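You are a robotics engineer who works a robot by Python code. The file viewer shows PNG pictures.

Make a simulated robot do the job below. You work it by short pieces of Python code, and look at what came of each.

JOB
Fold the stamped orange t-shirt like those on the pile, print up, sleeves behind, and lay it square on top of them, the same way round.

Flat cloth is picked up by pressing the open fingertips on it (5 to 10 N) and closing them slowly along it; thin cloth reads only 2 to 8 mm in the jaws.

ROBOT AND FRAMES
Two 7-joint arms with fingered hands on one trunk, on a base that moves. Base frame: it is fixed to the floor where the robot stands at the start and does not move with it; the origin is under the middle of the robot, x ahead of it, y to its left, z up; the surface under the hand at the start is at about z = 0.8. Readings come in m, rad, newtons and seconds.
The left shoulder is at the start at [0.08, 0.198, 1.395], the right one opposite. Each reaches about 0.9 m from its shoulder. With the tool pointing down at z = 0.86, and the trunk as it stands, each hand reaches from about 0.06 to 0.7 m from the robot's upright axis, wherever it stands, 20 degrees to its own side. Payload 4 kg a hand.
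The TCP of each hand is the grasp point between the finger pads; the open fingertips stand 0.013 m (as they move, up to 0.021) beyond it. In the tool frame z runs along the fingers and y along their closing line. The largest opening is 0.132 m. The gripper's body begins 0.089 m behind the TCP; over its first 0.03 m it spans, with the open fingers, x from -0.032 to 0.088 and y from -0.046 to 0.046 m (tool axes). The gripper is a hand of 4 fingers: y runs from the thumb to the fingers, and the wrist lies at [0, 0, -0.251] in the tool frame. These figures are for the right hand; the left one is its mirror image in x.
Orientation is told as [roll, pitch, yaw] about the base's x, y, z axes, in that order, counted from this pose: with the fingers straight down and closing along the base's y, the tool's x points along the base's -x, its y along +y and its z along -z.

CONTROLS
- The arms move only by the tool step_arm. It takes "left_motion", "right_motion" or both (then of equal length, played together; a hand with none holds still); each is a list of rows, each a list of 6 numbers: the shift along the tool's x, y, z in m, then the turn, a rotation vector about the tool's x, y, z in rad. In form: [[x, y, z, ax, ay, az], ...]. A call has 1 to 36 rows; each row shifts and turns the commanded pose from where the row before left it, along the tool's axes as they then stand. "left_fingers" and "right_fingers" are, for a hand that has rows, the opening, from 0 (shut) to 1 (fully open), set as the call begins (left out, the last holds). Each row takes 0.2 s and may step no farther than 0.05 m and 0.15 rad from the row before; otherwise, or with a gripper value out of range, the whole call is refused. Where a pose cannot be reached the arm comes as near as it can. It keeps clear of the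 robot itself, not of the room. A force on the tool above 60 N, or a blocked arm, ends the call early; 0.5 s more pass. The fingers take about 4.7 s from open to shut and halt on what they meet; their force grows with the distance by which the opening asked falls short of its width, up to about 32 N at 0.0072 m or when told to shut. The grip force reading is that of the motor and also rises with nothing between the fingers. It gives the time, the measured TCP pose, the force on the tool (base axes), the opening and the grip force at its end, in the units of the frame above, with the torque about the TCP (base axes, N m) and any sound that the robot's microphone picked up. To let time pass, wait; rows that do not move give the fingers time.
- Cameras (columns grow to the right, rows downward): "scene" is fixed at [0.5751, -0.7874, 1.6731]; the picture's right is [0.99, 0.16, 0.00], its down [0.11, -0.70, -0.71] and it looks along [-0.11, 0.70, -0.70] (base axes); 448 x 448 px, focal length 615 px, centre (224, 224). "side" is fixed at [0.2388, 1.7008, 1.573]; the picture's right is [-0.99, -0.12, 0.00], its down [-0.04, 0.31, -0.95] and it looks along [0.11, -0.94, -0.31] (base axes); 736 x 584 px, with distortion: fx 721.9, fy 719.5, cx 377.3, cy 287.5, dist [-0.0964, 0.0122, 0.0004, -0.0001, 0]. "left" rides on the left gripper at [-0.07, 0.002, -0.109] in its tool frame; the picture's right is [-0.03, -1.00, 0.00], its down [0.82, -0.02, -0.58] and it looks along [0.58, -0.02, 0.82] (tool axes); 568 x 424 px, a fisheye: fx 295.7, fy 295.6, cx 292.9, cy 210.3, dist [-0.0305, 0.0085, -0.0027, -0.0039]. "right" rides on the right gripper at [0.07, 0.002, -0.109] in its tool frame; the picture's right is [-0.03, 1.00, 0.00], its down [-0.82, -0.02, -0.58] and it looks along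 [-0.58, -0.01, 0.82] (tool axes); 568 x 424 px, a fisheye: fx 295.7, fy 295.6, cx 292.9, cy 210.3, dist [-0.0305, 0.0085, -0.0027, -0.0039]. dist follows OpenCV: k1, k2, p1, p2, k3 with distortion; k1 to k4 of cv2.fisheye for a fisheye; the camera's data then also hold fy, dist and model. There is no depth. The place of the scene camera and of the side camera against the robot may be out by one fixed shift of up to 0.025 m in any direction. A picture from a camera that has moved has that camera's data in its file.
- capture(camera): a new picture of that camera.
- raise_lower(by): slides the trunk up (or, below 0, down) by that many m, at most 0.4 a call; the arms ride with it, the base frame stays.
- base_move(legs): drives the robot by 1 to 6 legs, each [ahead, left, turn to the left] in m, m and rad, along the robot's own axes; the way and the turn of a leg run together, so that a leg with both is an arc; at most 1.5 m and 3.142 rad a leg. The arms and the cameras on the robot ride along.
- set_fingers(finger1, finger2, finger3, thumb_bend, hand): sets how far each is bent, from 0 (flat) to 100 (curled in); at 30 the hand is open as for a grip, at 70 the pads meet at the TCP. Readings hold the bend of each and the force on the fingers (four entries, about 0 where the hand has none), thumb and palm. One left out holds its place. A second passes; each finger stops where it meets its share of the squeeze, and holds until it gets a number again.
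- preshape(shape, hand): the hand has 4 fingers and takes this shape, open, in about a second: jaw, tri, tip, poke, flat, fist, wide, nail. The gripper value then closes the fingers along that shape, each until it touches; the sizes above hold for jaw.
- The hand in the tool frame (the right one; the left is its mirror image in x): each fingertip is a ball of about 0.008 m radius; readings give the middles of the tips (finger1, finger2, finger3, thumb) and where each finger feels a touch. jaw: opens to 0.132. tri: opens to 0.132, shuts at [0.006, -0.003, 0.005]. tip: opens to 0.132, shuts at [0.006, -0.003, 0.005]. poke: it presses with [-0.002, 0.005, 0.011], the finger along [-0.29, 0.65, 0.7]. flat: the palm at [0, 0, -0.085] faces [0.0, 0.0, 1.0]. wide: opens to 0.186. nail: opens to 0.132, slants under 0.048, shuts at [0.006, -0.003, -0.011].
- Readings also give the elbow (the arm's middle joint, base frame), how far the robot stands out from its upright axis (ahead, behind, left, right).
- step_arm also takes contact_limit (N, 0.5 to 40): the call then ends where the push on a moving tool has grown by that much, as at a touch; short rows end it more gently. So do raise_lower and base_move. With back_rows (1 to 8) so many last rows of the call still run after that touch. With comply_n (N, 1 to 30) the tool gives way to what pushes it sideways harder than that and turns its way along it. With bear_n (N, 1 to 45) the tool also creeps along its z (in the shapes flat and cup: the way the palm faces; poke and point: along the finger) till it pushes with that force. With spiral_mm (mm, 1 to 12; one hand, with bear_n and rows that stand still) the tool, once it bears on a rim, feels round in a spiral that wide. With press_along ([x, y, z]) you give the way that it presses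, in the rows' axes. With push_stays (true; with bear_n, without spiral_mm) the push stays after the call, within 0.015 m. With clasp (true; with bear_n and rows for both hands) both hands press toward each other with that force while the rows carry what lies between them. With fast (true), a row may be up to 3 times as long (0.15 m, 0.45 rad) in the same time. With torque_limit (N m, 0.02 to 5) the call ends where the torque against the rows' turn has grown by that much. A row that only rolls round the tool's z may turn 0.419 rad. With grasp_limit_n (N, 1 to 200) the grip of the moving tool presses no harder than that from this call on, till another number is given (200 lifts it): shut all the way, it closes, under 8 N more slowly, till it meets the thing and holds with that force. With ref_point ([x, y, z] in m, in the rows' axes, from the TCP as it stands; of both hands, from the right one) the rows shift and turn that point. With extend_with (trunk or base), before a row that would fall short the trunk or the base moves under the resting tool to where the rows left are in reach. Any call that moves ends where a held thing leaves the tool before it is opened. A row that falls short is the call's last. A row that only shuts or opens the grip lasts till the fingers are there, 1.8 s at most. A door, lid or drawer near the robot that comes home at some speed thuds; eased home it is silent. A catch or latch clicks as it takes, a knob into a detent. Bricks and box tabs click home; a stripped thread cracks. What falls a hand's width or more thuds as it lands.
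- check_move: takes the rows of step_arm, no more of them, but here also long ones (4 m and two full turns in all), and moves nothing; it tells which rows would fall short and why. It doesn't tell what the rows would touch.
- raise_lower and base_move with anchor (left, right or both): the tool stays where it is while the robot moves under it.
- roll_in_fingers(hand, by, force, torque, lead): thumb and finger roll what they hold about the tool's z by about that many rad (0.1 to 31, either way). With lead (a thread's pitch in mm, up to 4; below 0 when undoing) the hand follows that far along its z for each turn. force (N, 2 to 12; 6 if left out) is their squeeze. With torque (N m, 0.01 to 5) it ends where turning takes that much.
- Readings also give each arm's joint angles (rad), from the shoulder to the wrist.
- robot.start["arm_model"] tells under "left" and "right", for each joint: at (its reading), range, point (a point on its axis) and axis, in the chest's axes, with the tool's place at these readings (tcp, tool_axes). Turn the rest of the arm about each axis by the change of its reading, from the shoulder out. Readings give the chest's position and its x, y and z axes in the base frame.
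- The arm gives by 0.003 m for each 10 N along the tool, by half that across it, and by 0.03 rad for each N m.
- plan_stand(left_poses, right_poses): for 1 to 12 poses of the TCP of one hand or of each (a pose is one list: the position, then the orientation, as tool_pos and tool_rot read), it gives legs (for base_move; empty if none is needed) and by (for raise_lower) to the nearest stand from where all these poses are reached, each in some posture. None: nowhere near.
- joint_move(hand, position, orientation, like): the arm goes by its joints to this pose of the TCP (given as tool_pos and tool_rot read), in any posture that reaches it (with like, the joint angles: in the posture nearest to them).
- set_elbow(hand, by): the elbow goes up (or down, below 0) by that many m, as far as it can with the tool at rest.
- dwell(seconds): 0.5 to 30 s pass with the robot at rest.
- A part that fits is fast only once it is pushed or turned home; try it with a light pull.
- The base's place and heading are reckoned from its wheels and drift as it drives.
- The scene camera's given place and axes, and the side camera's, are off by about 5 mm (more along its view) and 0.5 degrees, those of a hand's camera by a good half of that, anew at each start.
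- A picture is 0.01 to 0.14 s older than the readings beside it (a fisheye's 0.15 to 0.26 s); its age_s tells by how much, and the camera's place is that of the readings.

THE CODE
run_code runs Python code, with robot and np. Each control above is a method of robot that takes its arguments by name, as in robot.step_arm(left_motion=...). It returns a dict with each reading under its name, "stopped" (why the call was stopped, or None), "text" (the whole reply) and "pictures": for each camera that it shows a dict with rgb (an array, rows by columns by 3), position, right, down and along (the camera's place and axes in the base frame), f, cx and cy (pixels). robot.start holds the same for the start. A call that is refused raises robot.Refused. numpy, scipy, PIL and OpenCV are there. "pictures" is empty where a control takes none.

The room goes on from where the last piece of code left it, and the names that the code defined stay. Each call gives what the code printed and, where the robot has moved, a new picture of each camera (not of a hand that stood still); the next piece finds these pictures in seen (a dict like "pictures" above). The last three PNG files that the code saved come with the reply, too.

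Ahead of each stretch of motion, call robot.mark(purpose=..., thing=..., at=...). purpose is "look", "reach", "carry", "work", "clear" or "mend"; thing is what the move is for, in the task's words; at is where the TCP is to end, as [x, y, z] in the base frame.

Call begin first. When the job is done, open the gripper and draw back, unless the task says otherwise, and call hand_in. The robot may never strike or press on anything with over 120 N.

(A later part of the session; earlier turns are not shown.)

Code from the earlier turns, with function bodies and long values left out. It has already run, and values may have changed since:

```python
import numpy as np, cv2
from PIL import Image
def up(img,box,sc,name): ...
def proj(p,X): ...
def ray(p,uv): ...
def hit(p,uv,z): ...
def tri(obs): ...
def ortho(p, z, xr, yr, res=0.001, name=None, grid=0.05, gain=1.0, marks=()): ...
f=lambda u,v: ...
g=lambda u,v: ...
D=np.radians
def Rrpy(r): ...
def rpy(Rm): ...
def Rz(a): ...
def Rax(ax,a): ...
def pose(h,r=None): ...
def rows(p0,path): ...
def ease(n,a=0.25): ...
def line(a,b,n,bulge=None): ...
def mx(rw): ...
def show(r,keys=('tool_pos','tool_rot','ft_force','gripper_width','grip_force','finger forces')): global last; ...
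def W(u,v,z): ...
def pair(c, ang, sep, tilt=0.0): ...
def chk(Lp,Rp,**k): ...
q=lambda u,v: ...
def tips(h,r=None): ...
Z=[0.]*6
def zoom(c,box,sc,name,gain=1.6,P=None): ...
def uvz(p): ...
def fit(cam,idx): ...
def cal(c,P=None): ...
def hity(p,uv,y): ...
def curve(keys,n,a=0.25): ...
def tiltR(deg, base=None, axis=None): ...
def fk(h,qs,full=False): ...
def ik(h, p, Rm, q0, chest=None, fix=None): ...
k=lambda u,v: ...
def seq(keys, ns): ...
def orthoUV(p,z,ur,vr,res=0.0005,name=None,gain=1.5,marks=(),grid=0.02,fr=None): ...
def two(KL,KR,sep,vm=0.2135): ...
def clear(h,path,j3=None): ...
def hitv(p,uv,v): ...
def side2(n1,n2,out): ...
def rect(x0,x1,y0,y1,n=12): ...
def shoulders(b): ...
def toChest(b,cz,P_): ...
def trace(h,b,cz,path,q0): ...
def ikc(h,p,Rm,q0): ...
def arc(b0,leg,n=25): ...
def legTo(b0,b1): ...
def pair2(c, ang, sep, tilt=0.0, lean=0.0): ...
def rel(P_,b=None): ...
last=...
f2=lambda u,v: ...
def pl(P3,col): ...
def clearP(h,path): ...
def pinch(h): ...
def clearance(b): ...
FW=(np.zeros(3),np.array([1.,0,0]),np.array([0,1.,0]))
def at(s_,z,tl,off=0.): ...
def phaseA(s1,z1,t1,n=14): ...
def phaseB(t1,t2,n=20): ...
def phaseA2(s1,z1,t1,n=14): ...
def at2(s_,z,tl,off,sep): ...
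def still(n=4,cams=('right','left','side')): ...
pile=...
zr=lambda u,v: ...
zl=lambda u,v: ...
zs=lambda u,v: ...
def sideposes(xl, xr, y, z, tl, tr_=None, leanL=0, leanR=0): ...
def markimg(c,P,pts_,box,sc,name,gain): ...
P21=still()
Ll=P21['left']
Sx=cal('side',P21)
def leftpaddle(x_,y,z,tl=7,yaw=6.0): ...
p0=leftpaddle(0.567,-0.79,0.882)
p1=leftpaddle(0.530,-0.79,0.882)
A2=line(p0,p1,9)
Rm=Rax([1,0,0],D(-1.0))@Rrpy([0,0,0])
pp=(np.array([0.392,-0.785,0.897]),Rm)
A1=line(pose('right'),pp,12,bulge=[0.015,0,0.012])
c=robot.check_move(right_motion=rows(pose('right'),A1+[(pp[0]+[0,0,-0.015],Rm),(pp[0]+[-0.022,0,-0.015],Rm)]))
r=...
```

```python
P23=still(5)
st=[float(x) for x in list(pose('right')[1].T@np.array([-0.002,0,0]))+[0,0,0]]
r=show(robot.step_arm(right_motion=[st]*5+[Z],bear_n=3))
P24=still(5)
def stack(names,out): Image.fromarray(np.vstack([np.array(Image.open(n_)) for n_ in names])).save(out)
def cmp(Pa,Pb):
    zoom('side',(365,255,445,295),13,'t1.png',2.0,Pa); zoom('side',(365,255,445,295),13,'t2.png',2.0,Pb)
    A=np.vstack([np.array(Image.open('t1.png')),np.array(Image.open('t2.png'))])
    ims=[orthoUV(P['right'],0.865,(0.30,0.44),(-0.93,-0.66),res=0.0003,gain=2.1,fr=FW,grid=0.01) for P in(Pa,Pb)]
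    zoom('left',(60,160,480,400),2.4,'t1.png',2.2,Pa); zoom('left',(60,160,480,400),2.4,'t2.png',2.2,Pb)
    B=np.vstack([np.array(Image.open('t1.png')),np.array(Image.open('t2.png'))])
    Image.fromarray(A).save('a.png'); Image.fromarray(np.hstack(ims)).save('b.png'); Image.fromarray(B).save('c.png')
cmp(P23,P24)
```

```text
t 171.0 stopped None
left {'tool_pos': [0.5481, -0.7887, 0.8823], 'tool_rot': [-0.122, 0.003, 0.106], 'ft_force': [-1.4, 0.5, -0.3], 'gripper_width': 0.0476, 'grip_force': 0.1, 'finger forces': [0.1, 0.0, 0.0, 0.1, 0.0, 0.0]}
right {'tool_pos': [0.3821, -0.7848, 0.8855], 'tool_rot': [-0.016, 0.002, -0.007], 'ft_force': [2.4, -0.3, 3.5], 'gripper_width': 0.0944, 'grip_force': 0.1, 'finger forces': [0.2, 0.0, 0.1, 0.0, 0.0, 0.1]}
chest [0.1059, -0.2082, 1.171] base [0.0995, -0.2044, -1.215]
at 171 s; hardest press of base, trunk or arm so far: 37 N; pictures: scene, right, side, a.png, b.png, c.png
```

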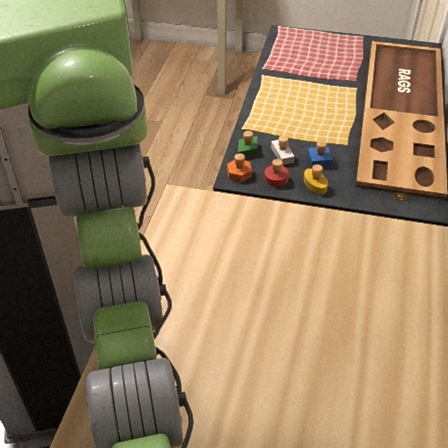

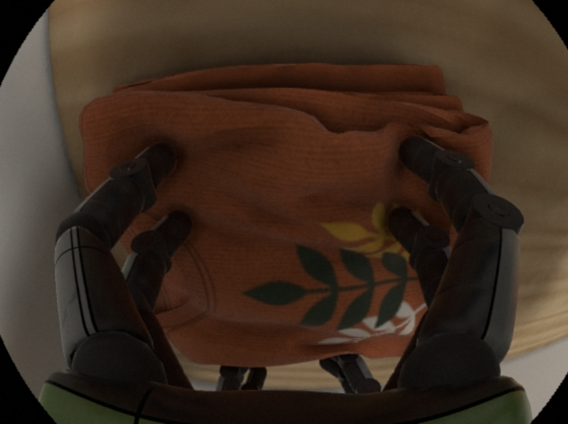

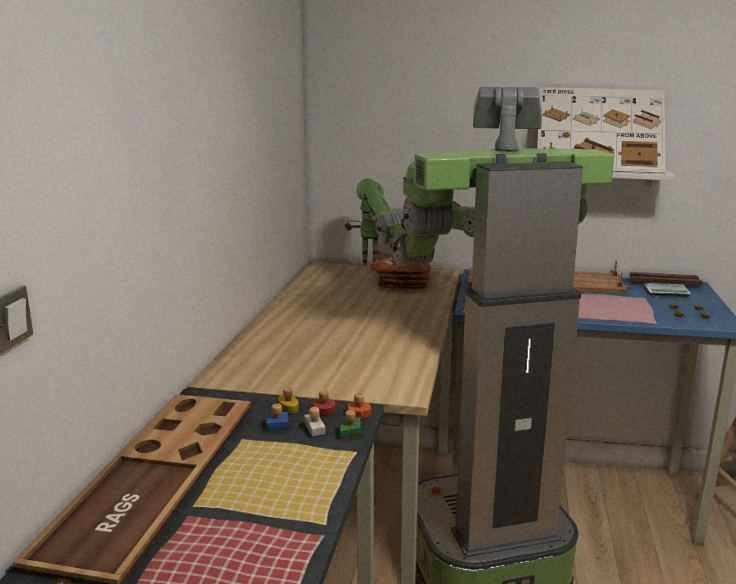

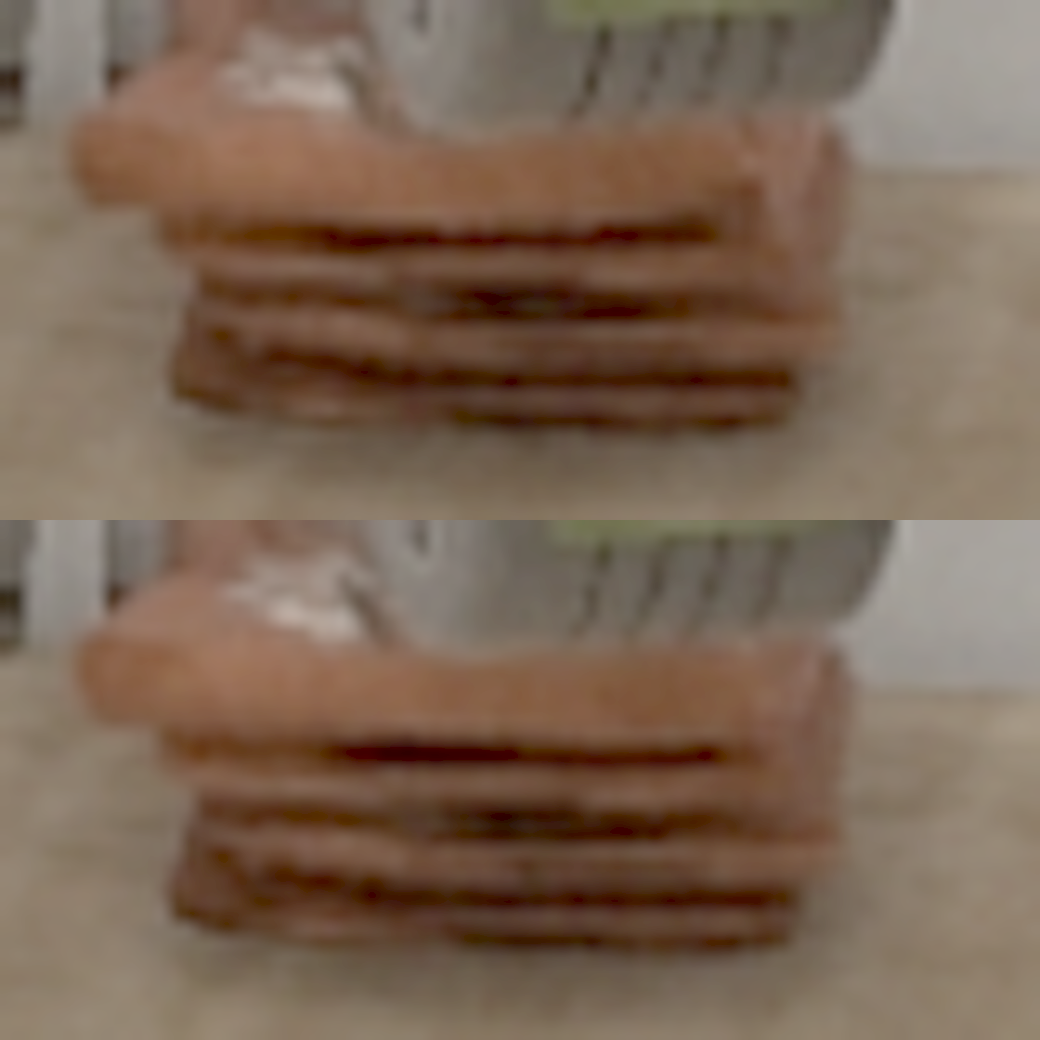

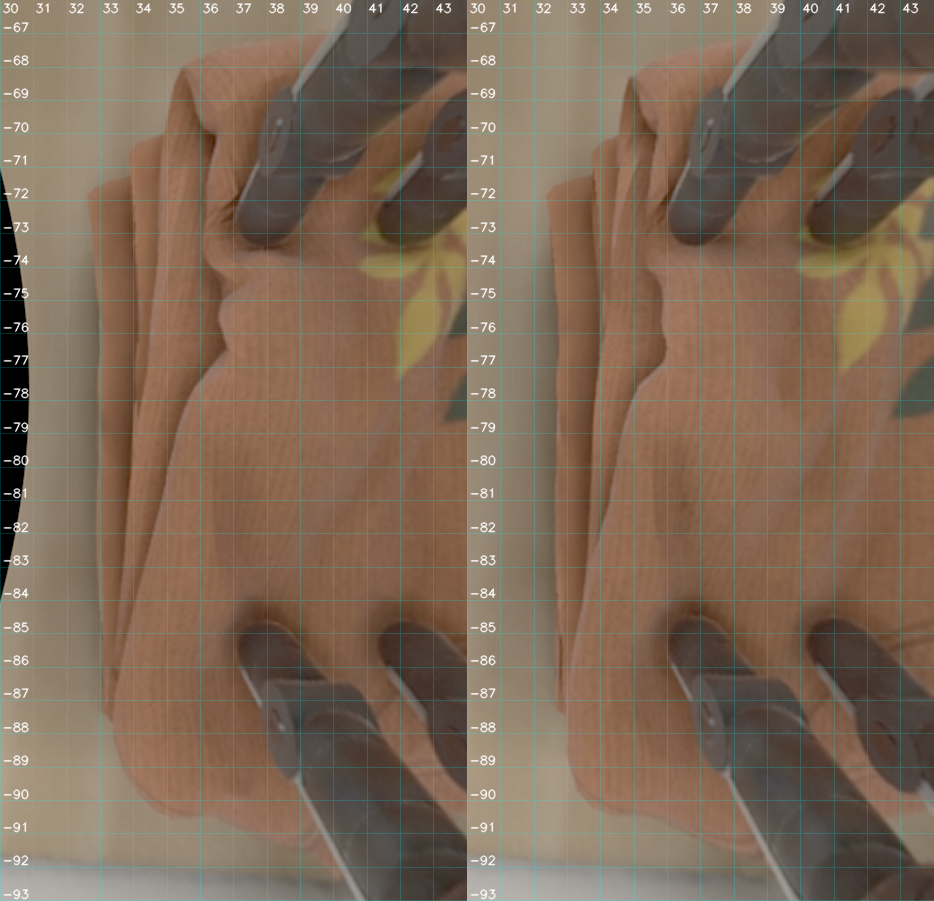

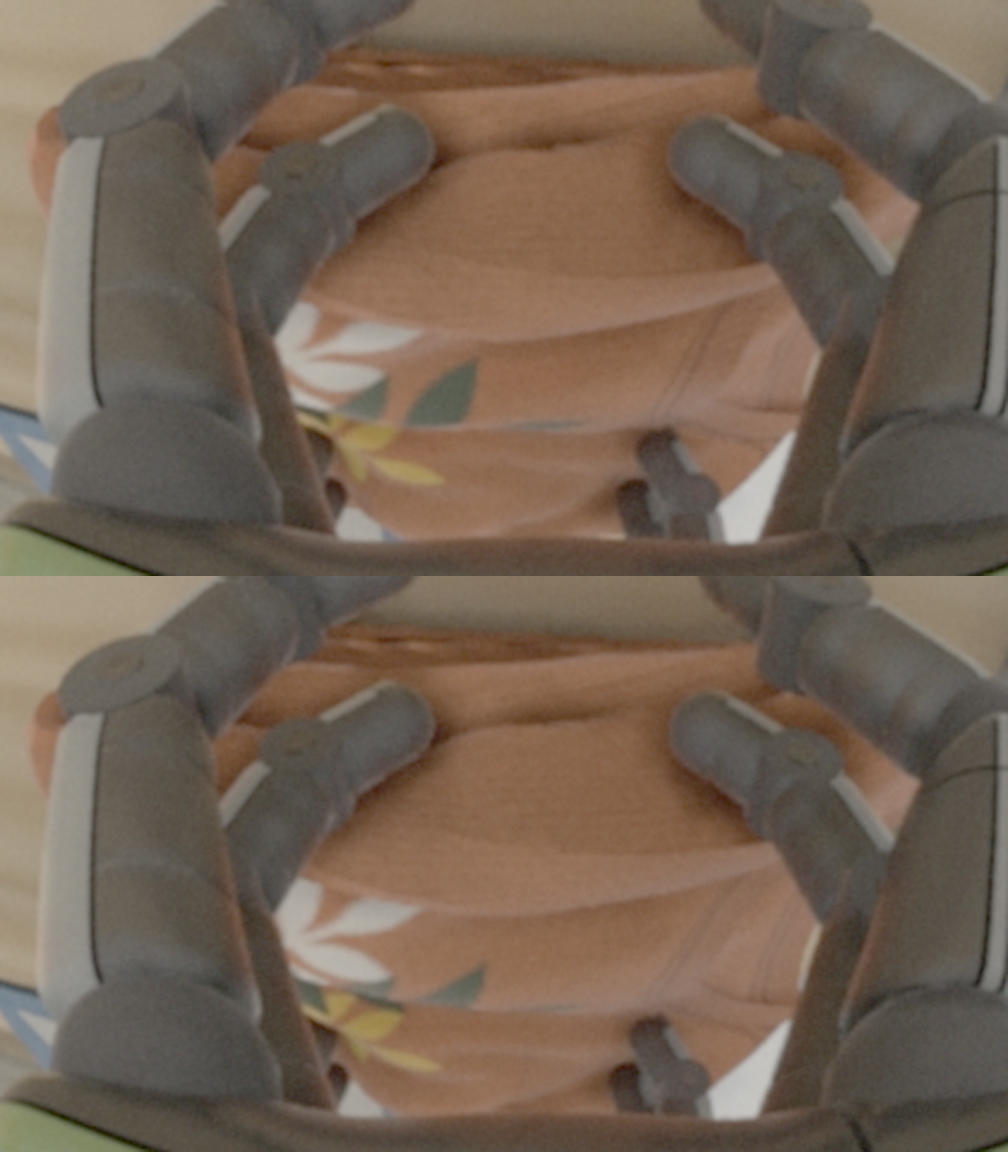

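```python
def leftpaddle(x_,y,z,tl,yaw,ln=0):
    Rm=Rz(D(yaw))@Rax([1,0,0],D(-tl))@Rax([0,1,0],D(ln))@Rrpy([0,0,0]); return (np.array([x_,y,z])-0.018*Rm[:,0],Rm)
pl0=pose('left'); pr0=pose('right')
m1=(pl0[0]+[0.03,0,0.002],pl0[1]); p0=leftpaddle(0.564,-0.778,0.874,-3,4.0,-3); p1=leftpaddle(0.532,-0.778,0.875,-3,2.7,-3)
rm1=(pr0[0]+[0,0,0.04],pr0[1]); rm2=(np.array([0.29,-0.78,1.0]),Rrpy([D(-16),0,0]))
Lp=line(pl0,m1,5)+line(m1,p0,11); Rp=line(pr0,rm1,5)+line(rm1,rm2,11)
A2=line(p0,p1,9)
t=chk(Lp+A2,Rp+[rm2]*9); print(t); print(clearP('left',Lp+A2)[[15,-1]])
if t.startswith('every'):
    robot.mark(purpose="mend",thing="folded orange t-shirt, slide it back square on the pile",at=[float(x) for x in p1[0]])
    r=show(robot.step_arm(left_motion=rows(pl0,Lp),right_motion=rows(pr0,Rp),left_fingers=1.0,right_fingers=0.9))
    print(tips('left'))
    P25=still(4)
    zoom('right',(190,115,460,360),4,'a.png',2.0,P25)
    markimg('left',P25,[(0.538,-0.704,0.873),(0.548,-0.852,0.865),(0.522,-0.704,0.86),(0.522,-0.852,0.86)],(100,150,480,400),3,'b.png',2.2)
    orthoUV(P25['right'],0.882,(0.28,0.60),(-0.96,-0.64),res=0.0004,gain=2.0,fr=FW,marks=pile,name='c.png')
```

```text
every row is in reach
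[[ 0.231  0.206  0.     0.054  1.133  0.343  0.229  2.322  2.159 -1.103]
 [ 0.22   0.199  0.     0.006  1.003  0.517  0.227  2.279  2.229 -1.124]]
t 175.3 stopped None
left {'tool_pos': [0.5812, -0.7768, 0.8745], 'tool_rot': [0.058, -0.051, 0.07], 'ft_force': [-3.2, 0.1, -2.8], 'gripper_width': 0.1316, 'grip_force': 0.1, 'finger forces': [0.0, 0.0, 0.0, 0.0, 0.0, 0.0]}
right {'tool_pos': [0.2896, -0.7808, 0.9991], 'tool_rot': [-0.278, -0.002, 0.005], 'ft_force': [1.1, -0.1, -0.9], 'gripper_width': 0.12, 'grip_force': 0.0, 'finger forces': [0.1, 0.1, 0.0, 0.0, 0.0, 0.0]}
chest [0.1054, -0.2084, 1.1688] base [0.0995, -0.2044, -1.215]
[array([ 0.594, -0.701,  0.874]), array([ 0.558, -0.705,  0.872]), array([ 0.569, -0.851,  0.863]), array([ 0.605, -0.848,  0.866])]
at 175 s; hardest press of base, trunk or arm so far: 37 N; pictures: scene, right, left, side, a.png, b.png, c.png
```

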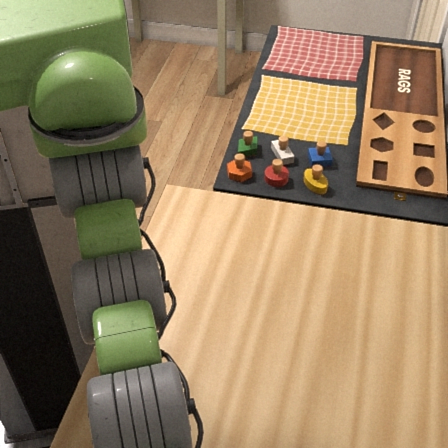

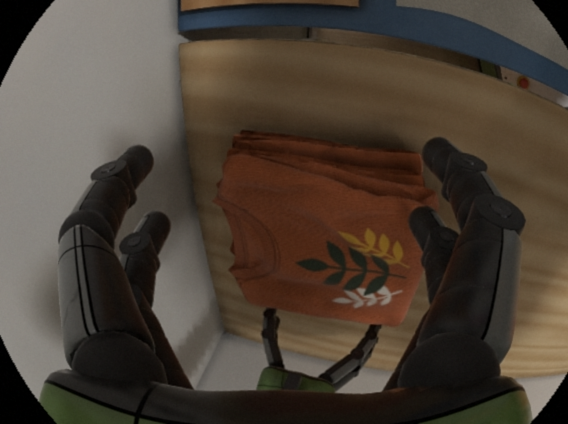

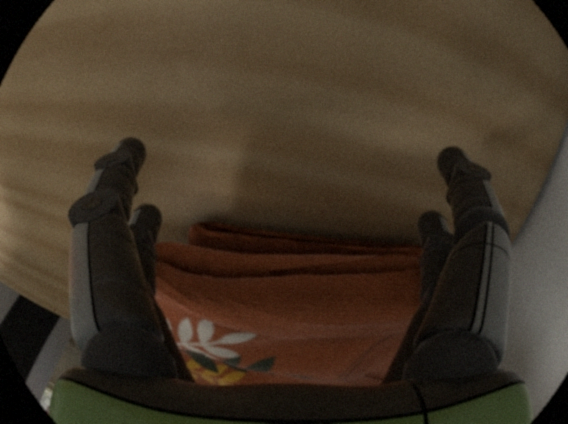

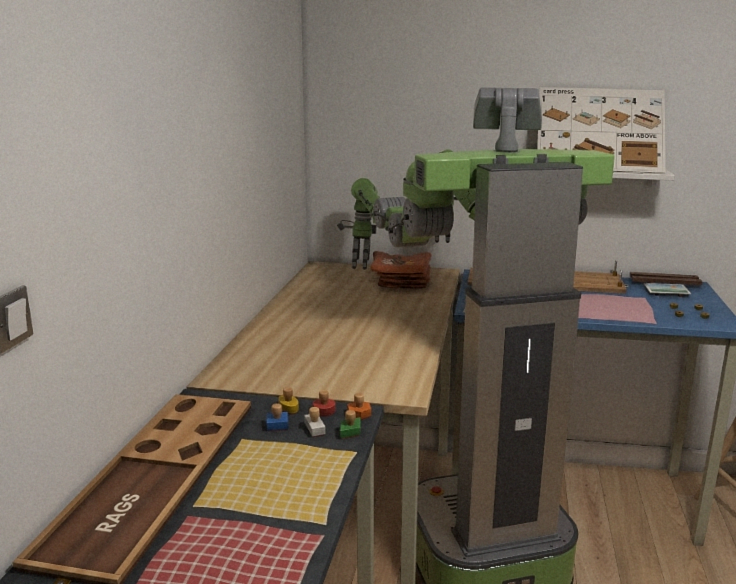

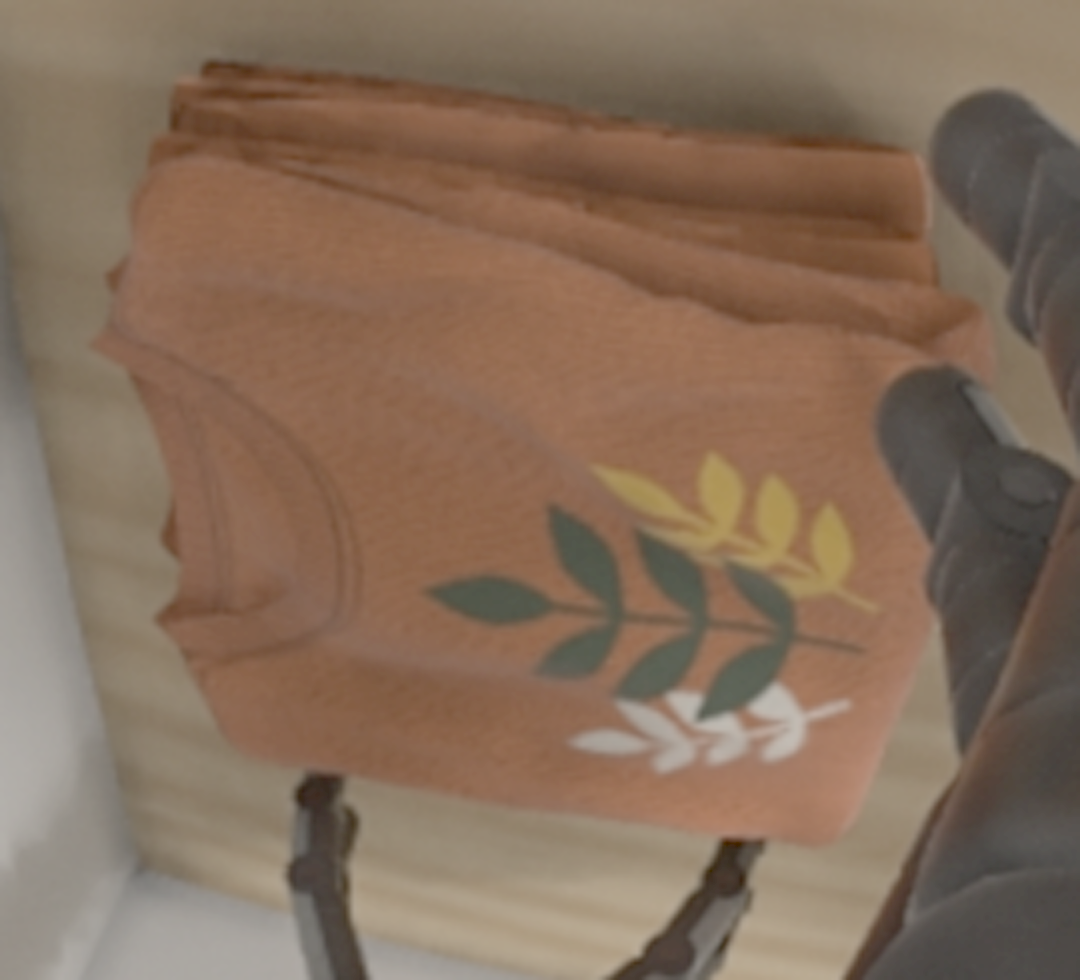

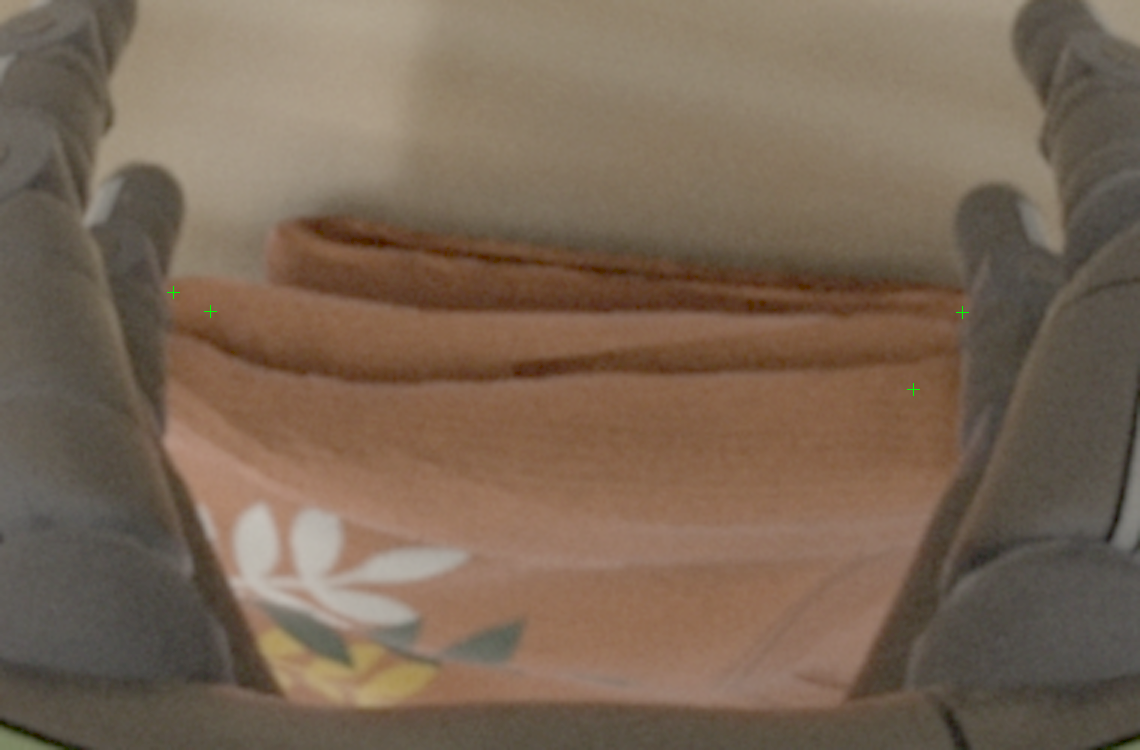

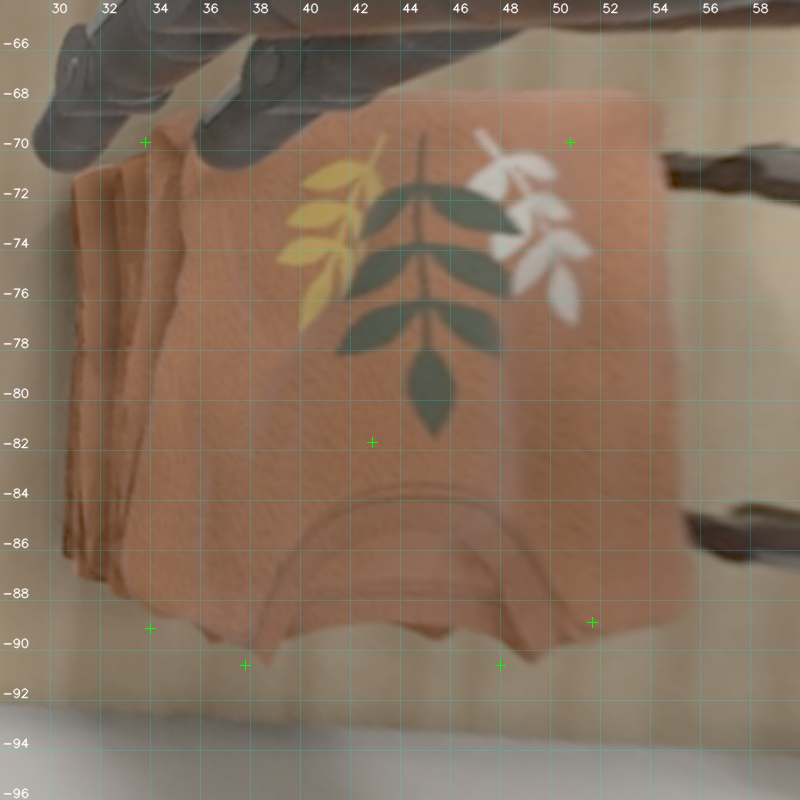

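```python
p1=leftpaddle(0.531,-0.778,0.876,-3,2.7,-3)
r=show(robot.step_arm(left_motion=rows(pose('left'),line(pose('left'),p1,9)),contact_limit=7))
print(tips('left'),[l for l in r['text'].split('\n') if 'touch' in l])
P26=still(4)
zoom('side',(365,248,445,295),13,'t1.png',2.0,P25); zoom('side',(365,248,445,295),13,'t2.png',2.0,P26); stack(['t1.png','t2.png'],'a.png')
zoom('left',(100,150,480,400),3,'b.png',2.2,P26)
Image.fromarray(np.hstack([orthoUV(P['right'],0.882,(0.28,0.60),(-0.96,-0.64),res=0.0005,gain=2.0,fr=FW,marks=pile) for P in(P25,P26)])).save('c.png')
```

```text
t 177.5 stopped None
left {'tool_pos': [0.5493, -0.7764, 0.878], 'tool_rot': [0.049, -0.059, 0.045], 'ft_force': [2.5, 0.3, 1.4], 'gripper_width': 0.1316, 'grip_force': 0.1, 'finger forces': [0.0, 0.1, 0.0, 0.0, 0.0, 0.0]}
right {'tool_pos': [0.2896, -0.7807, 0.9992], 'tool_rot': [-0.278, -0.002, 0.005], 'ft_force': [0.4, -0.2, -1.0], 'gripper_width': 0.12, 'grip_force': 0.1, 'finger forces': [0.1, 0.0, 0.0, 0.0, 0.0, 0.0]}
chest [0.1052, -0.2083, 1.1688] base [0.0995, -0.2044, -1.215]
[array([ 0.564, -0.701,  0.877]), array([ 0.528, -0.704,  0.875]), array([ 0.535, -0.85 ,  0.867]), array([ 0.572, -0.849,  0.87 ])] []
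at 178 s; hardest press of base, trunk or arm so far: 37 N; pictures: scene, left, side, a.png, b.png, c.png
```

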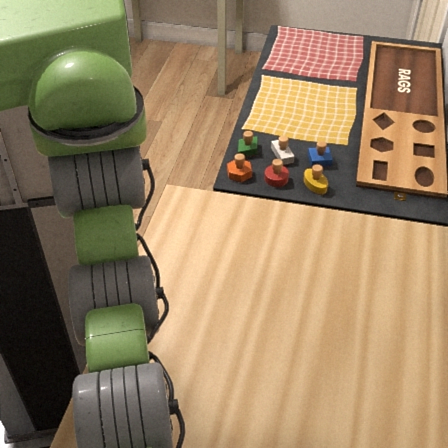

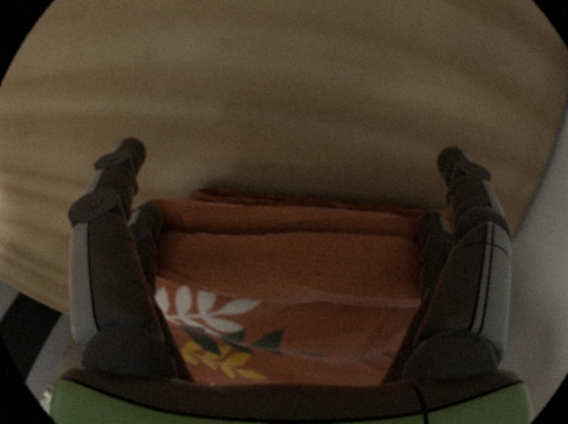

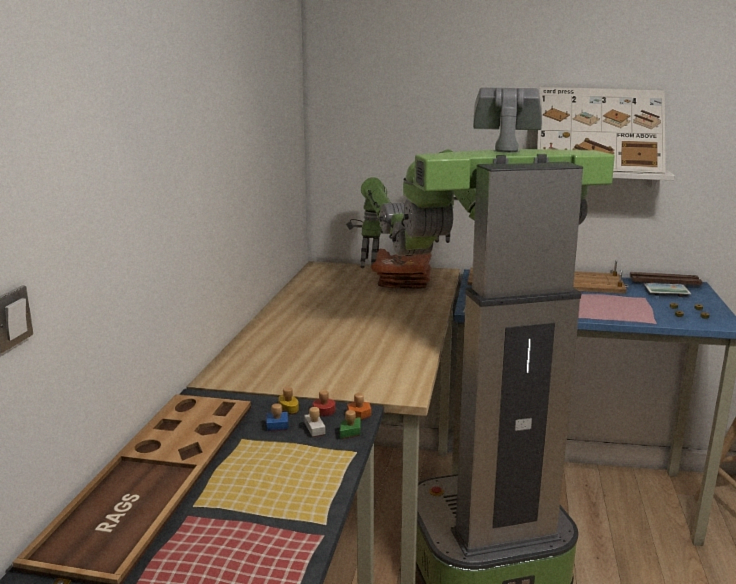

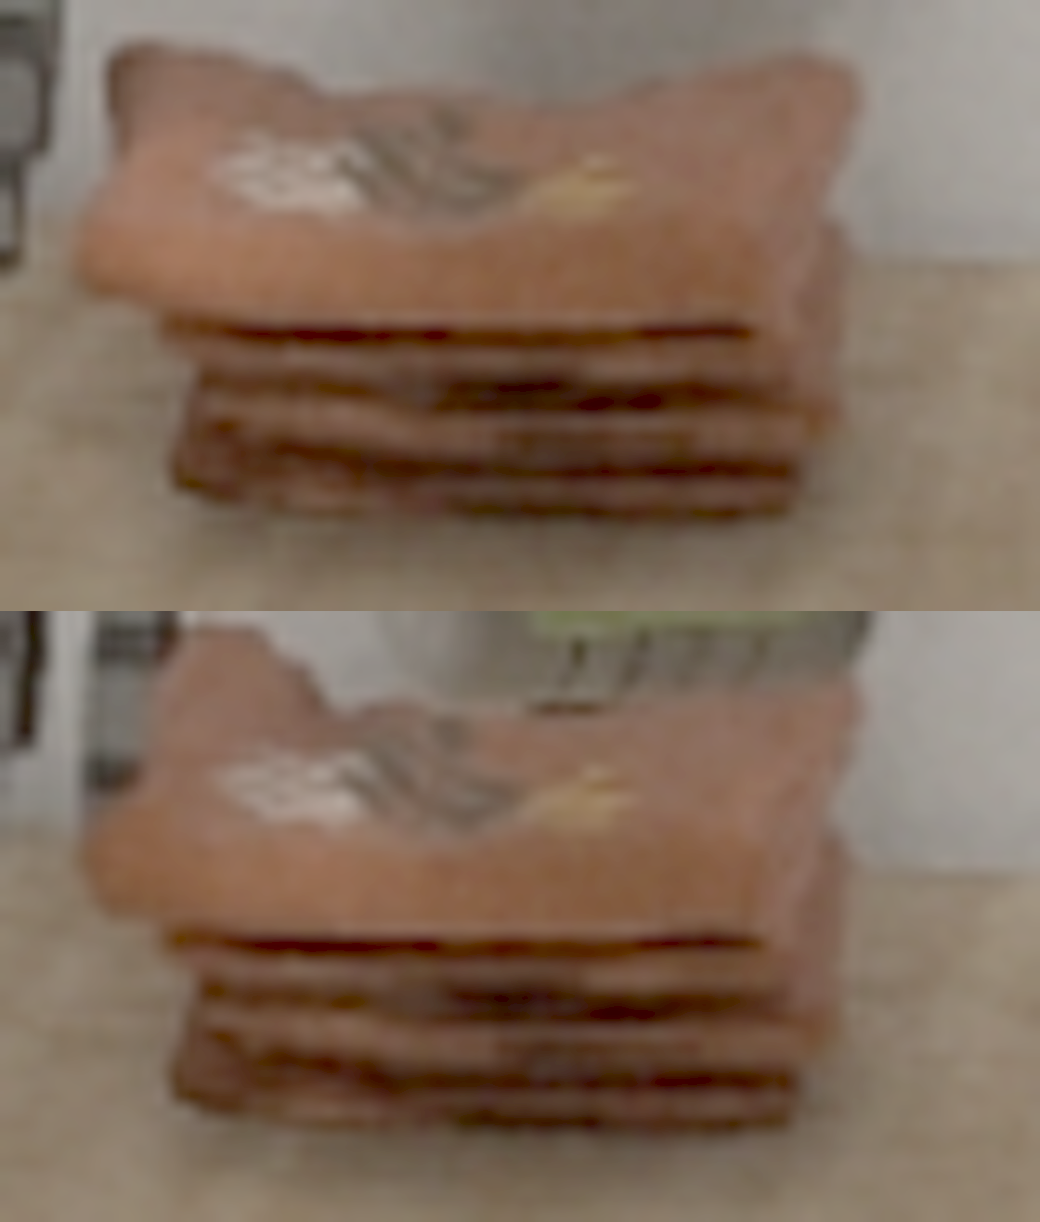

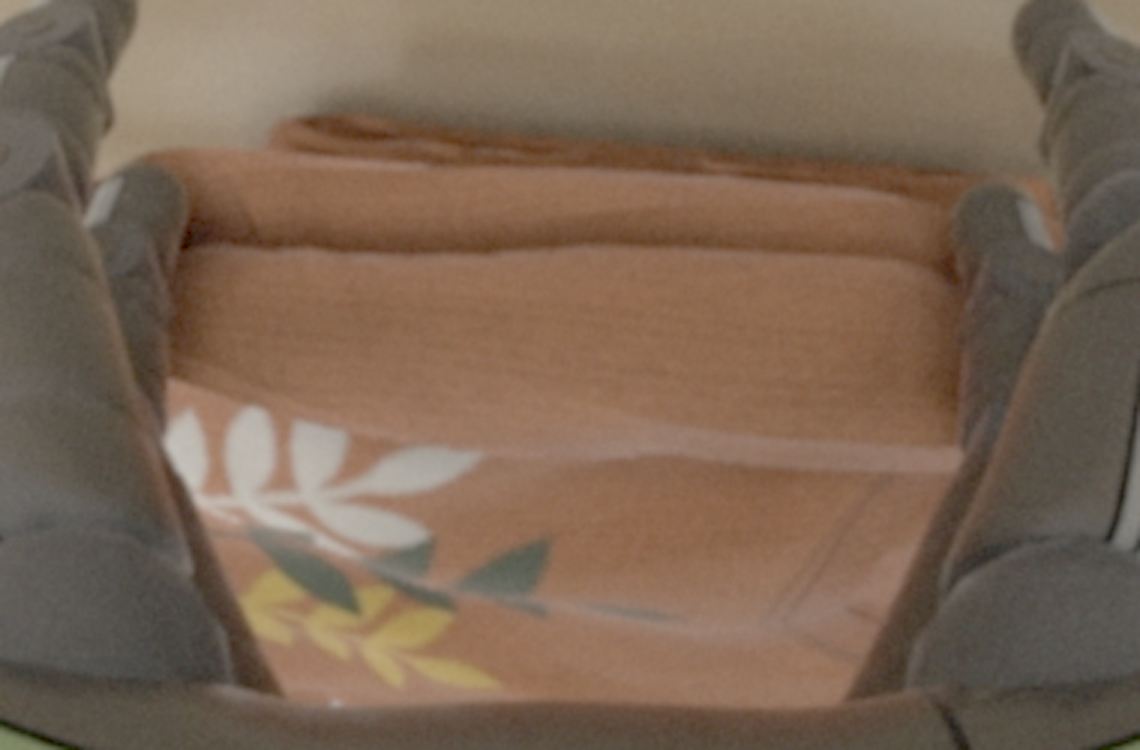

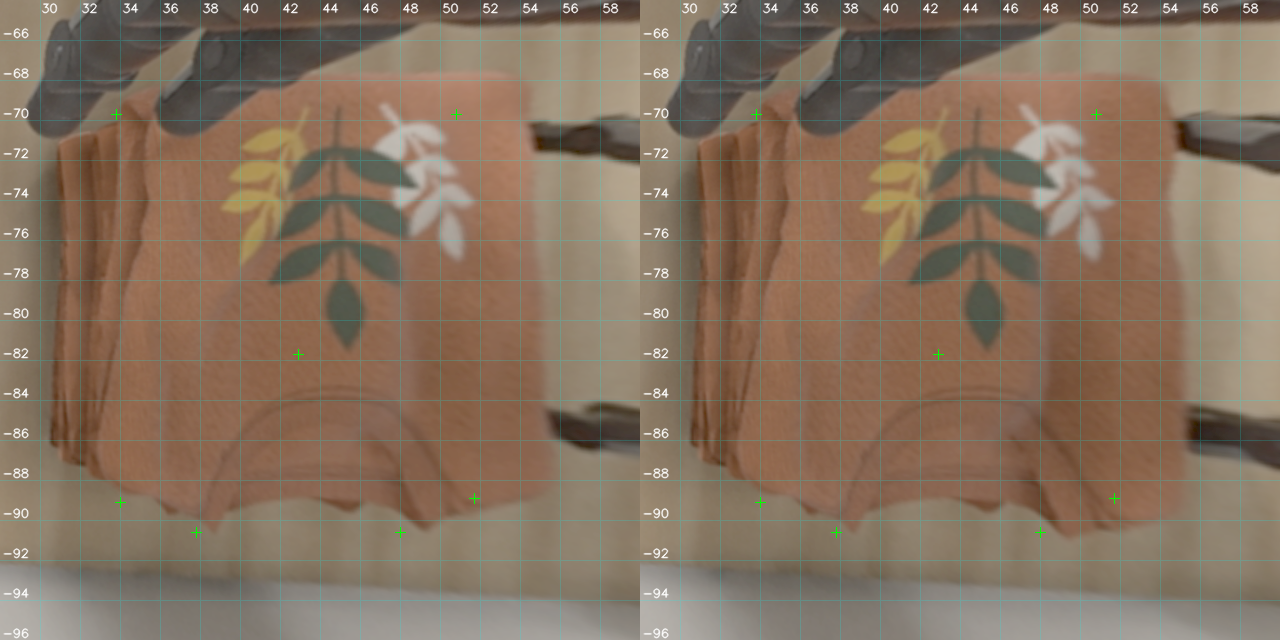

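```python
pl0=pose('left'); m1=(pl0[0]+[0.032,0,0.004],pl0[1]); m2=(np.array([0.565,-0.78,1.0]),Rrpy([D(-16),0,0]))
Lp=line(pl0,m1,6)+line(m1,m2,10,bulge=[0.012,0,0])
c=robot.check_move(left_motion=rows(pl0,Lp)); print(c['text'][:80])
if c['text'].startswith('every'):
    robot.mark(purpose="clear",thing="folded orange t-shirt, hand off and up",at=[0.565,-0.78,1.0])
    r=show(robot.step_arm(left_motion=rows(pl0,Lp)))
    P27=still(4)
    zoom('right',(190,115,450,340),4.2,'t1.png',2.0,P27); zoom('left',(130,105,390,330),4.2,'t2.png',2.1,P27); stack(['t1.png','t2.png'],'a.png')
    zoom('side',(360,240,455,298),11,'b.png',1.9,P27)
    Image.fromarray(np.hstack([orthoUV(P27[c_],0.882,(0.28,0.58),(-0.96,-0.64),res=0.0005,gain=2.0,fr=FW,marks=pile) for c_ in('left','right')])).save('c.png')
```

```text
every row is in reach
left fingertips at the last pose, as now bent (base frame)
t 181.6 stopped None
left {'tool_pos': [0.5649, -0.7797, 0.9986], 'tool_rot': [-0.281, 0.002, -0.005], 'ft_force': [0.8, -0.7, -0.6], 'gripper_width': 0.1316, 'grip_force': 0.1, 'finger forces': [0.0, 0.0, 0.0, 0.1, 0.0, 0.0]}
right {'tool_pos': [0.2897, -0.7807, 0.9992], 'tool_rot': [-0.278, -0.002, 0.005], 'ft_force': [-0.9, -0.9, 0.2], 'gripper_width': 0.12, 'grip_force': 0.1, 'finger forces': [0.1, 0.0, 0.0, 0.0, 0.0, 0.0]}
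chest [0.1053, -0.2081, 1.1688] base [0.0995, -0.2044, -1.215]
at 182 s; hardest press of base, trunk or arm so far: 37 N; pictures: scene, left, side, a.png, b.png, c.png
```

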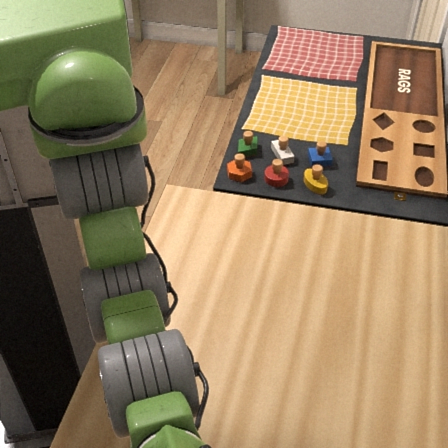

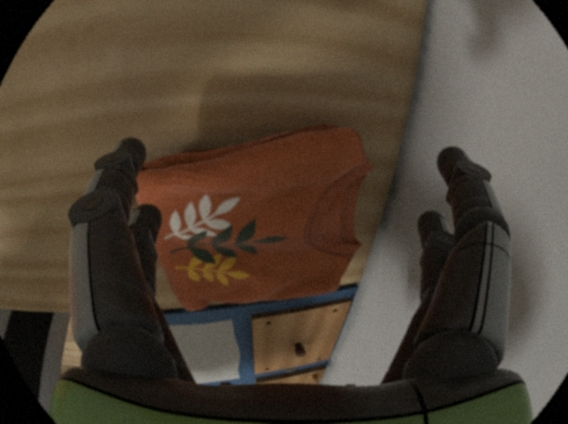

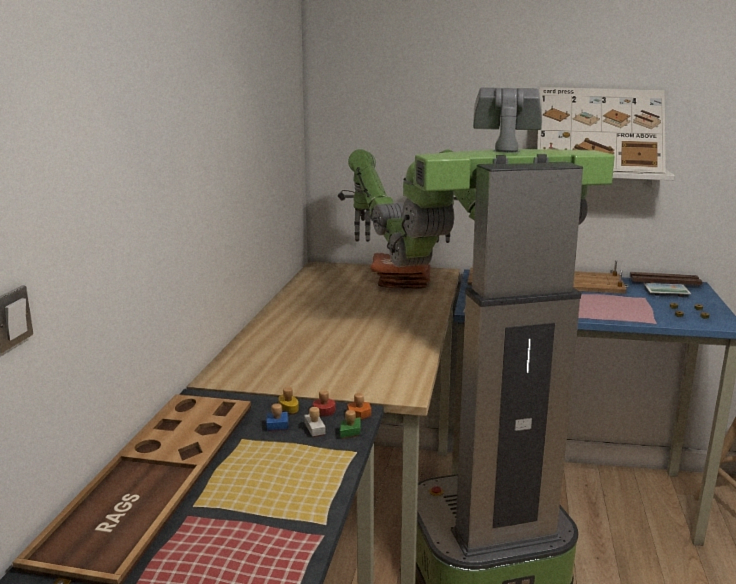

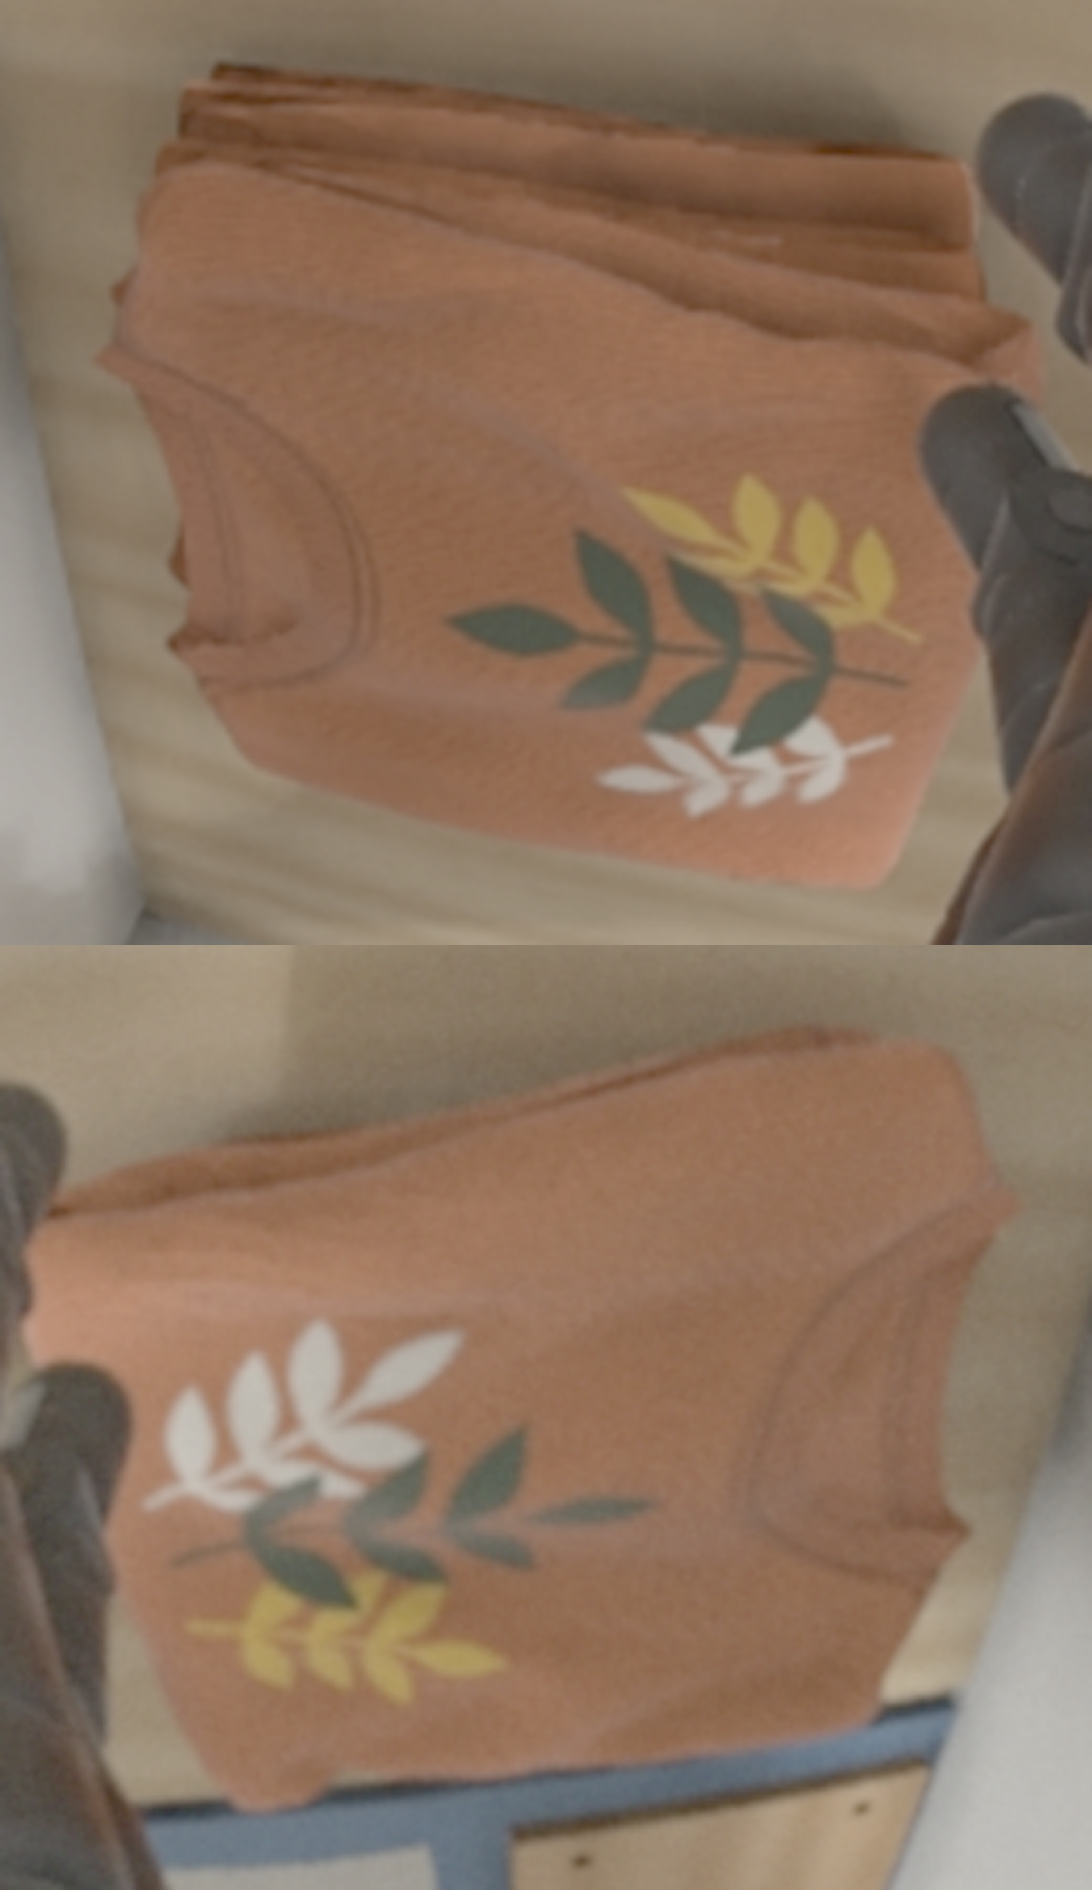

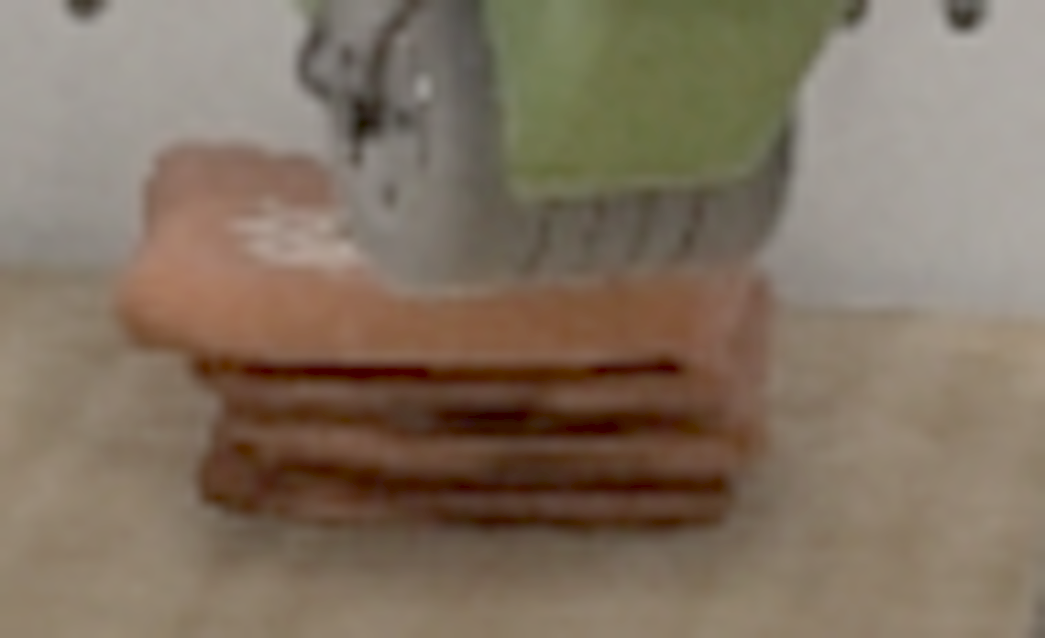

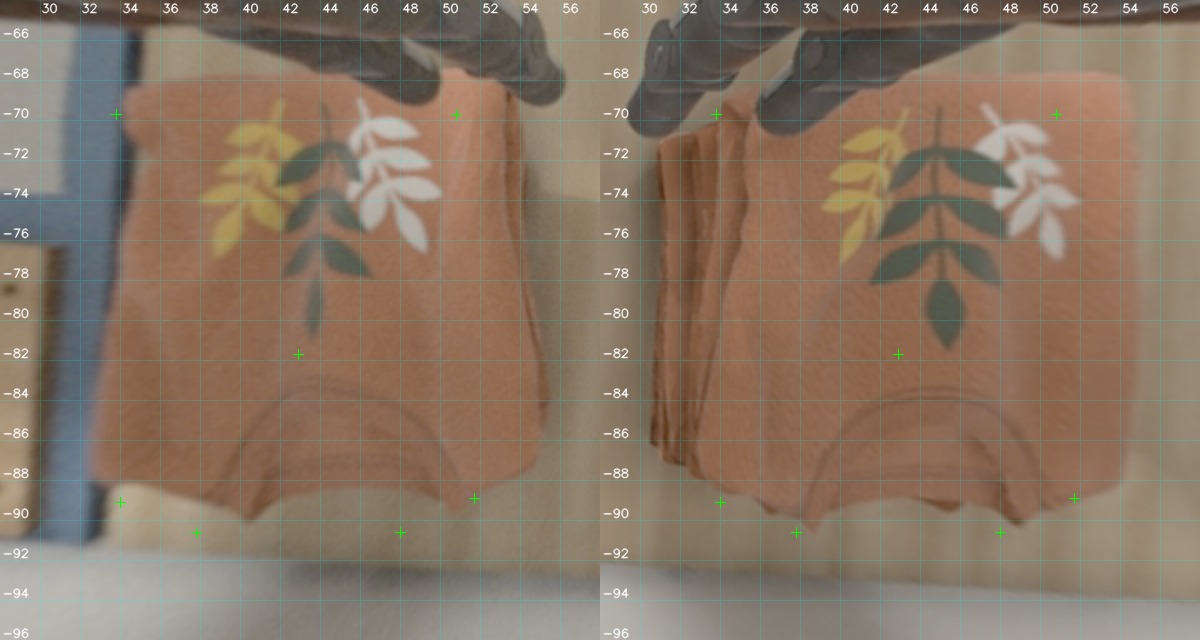

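```python
print(pose('left')); print(pose('right'))
print(last['text'][:1500])
```

```text
(array([ 0.565, -0.78 ,  0.999]), array([[-1.   ,  0.004, -0.003],
       [ 0.005,  0.961, -0.277],
       [ 0.002, -0.277, -0.961]]))
(array([ 0.29 , -0.781,  0.999]), array([[-1.   , -0.004,  0.003],
       [-0.005,  0.962, -0.274],
       [-0.002, -0.274, -0.962]]))
time: 181.6
left_tool_pos: [0.5649, -0.7797, 0.9986]
left_tool_rot: [-0.281, 0.002, -0.005]
left_ft_force: [0.8, -0.7, -0.6]
left_moment: [-0.22, 0.4, -0.13]
left_gripper_width: 0.1316
left_grip_force: 0.1
left_shape: jaw
left_bend: [29.0, 30.0, 30.0, 30.0]
left_finger forces: [0.0, 0.0, 0.0, 0.1, 0.0, 0.0]
left_fingertips: [[-0.0182, 0.0741, 0.0054], [0.0182, 0.0732, 0.0058], [0.0181, -0.0737, 0.006], [-0.0186, -0.0736, 0.0052]]
left_joint angles: [0.108, 0.77, 0.911, 0.478, 2.332, 2.447, -1.351]
left_elbow: [0.441, -0.461, 1.103]
right_tool_pos: [0.2897, -0.7807, 0.9992]
right_tool_rot: [-0.278, -0.002, 0.005]
right_ft_force: [-0.9, -0.9, 0.2]
right_moment: [0.08, -0.11, 0.06]
right_gripper_width: 0.12
right_grip_force: 0.1
right_shape: jaw
right_bend: [34.0, 34.0, 34.0, 33.0]
right_finger forces: [0.1, 0.0, 0.0, 0.0, 0.0, 0.0]
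right_fingertips: [[0.0187, 0.0672, 0.0047], [-0.018, 0.0679, 0.0048], [-0.0182, -0.0683, 0.0049], [0.0183, -0.0672, 0.0053]]
right_joint angles: [-0.403, 0.45, 1.368, 0.377, 1.864, 2.609, -0.419]
right_elbow: [0.102, -0.513, 1.094]
left joints allow a turn about the tool's z of: [1.745, -4.538]
trunk travel left (down, up): [-0.578, 0.262]
robot x, y, heading: [0.0995, -0.2044, -1.215]
stands out: [0.79, 0.28, 0.34, 0.29]
chest position: [0.1053, -0.2081, 1.1688]
chest axes: [[0.3475, -0.9377, -0.0034], [0.9377, 0.3475, -0.0008], [0.0019, -0.0029, 1.0]]
hardest press of base, trunk or arm so far: 37 N
stops so far: 1
at 182 s; hardest press of base, trunk or arm so far: 37 N; pictures: none, as the robot has not moved
```

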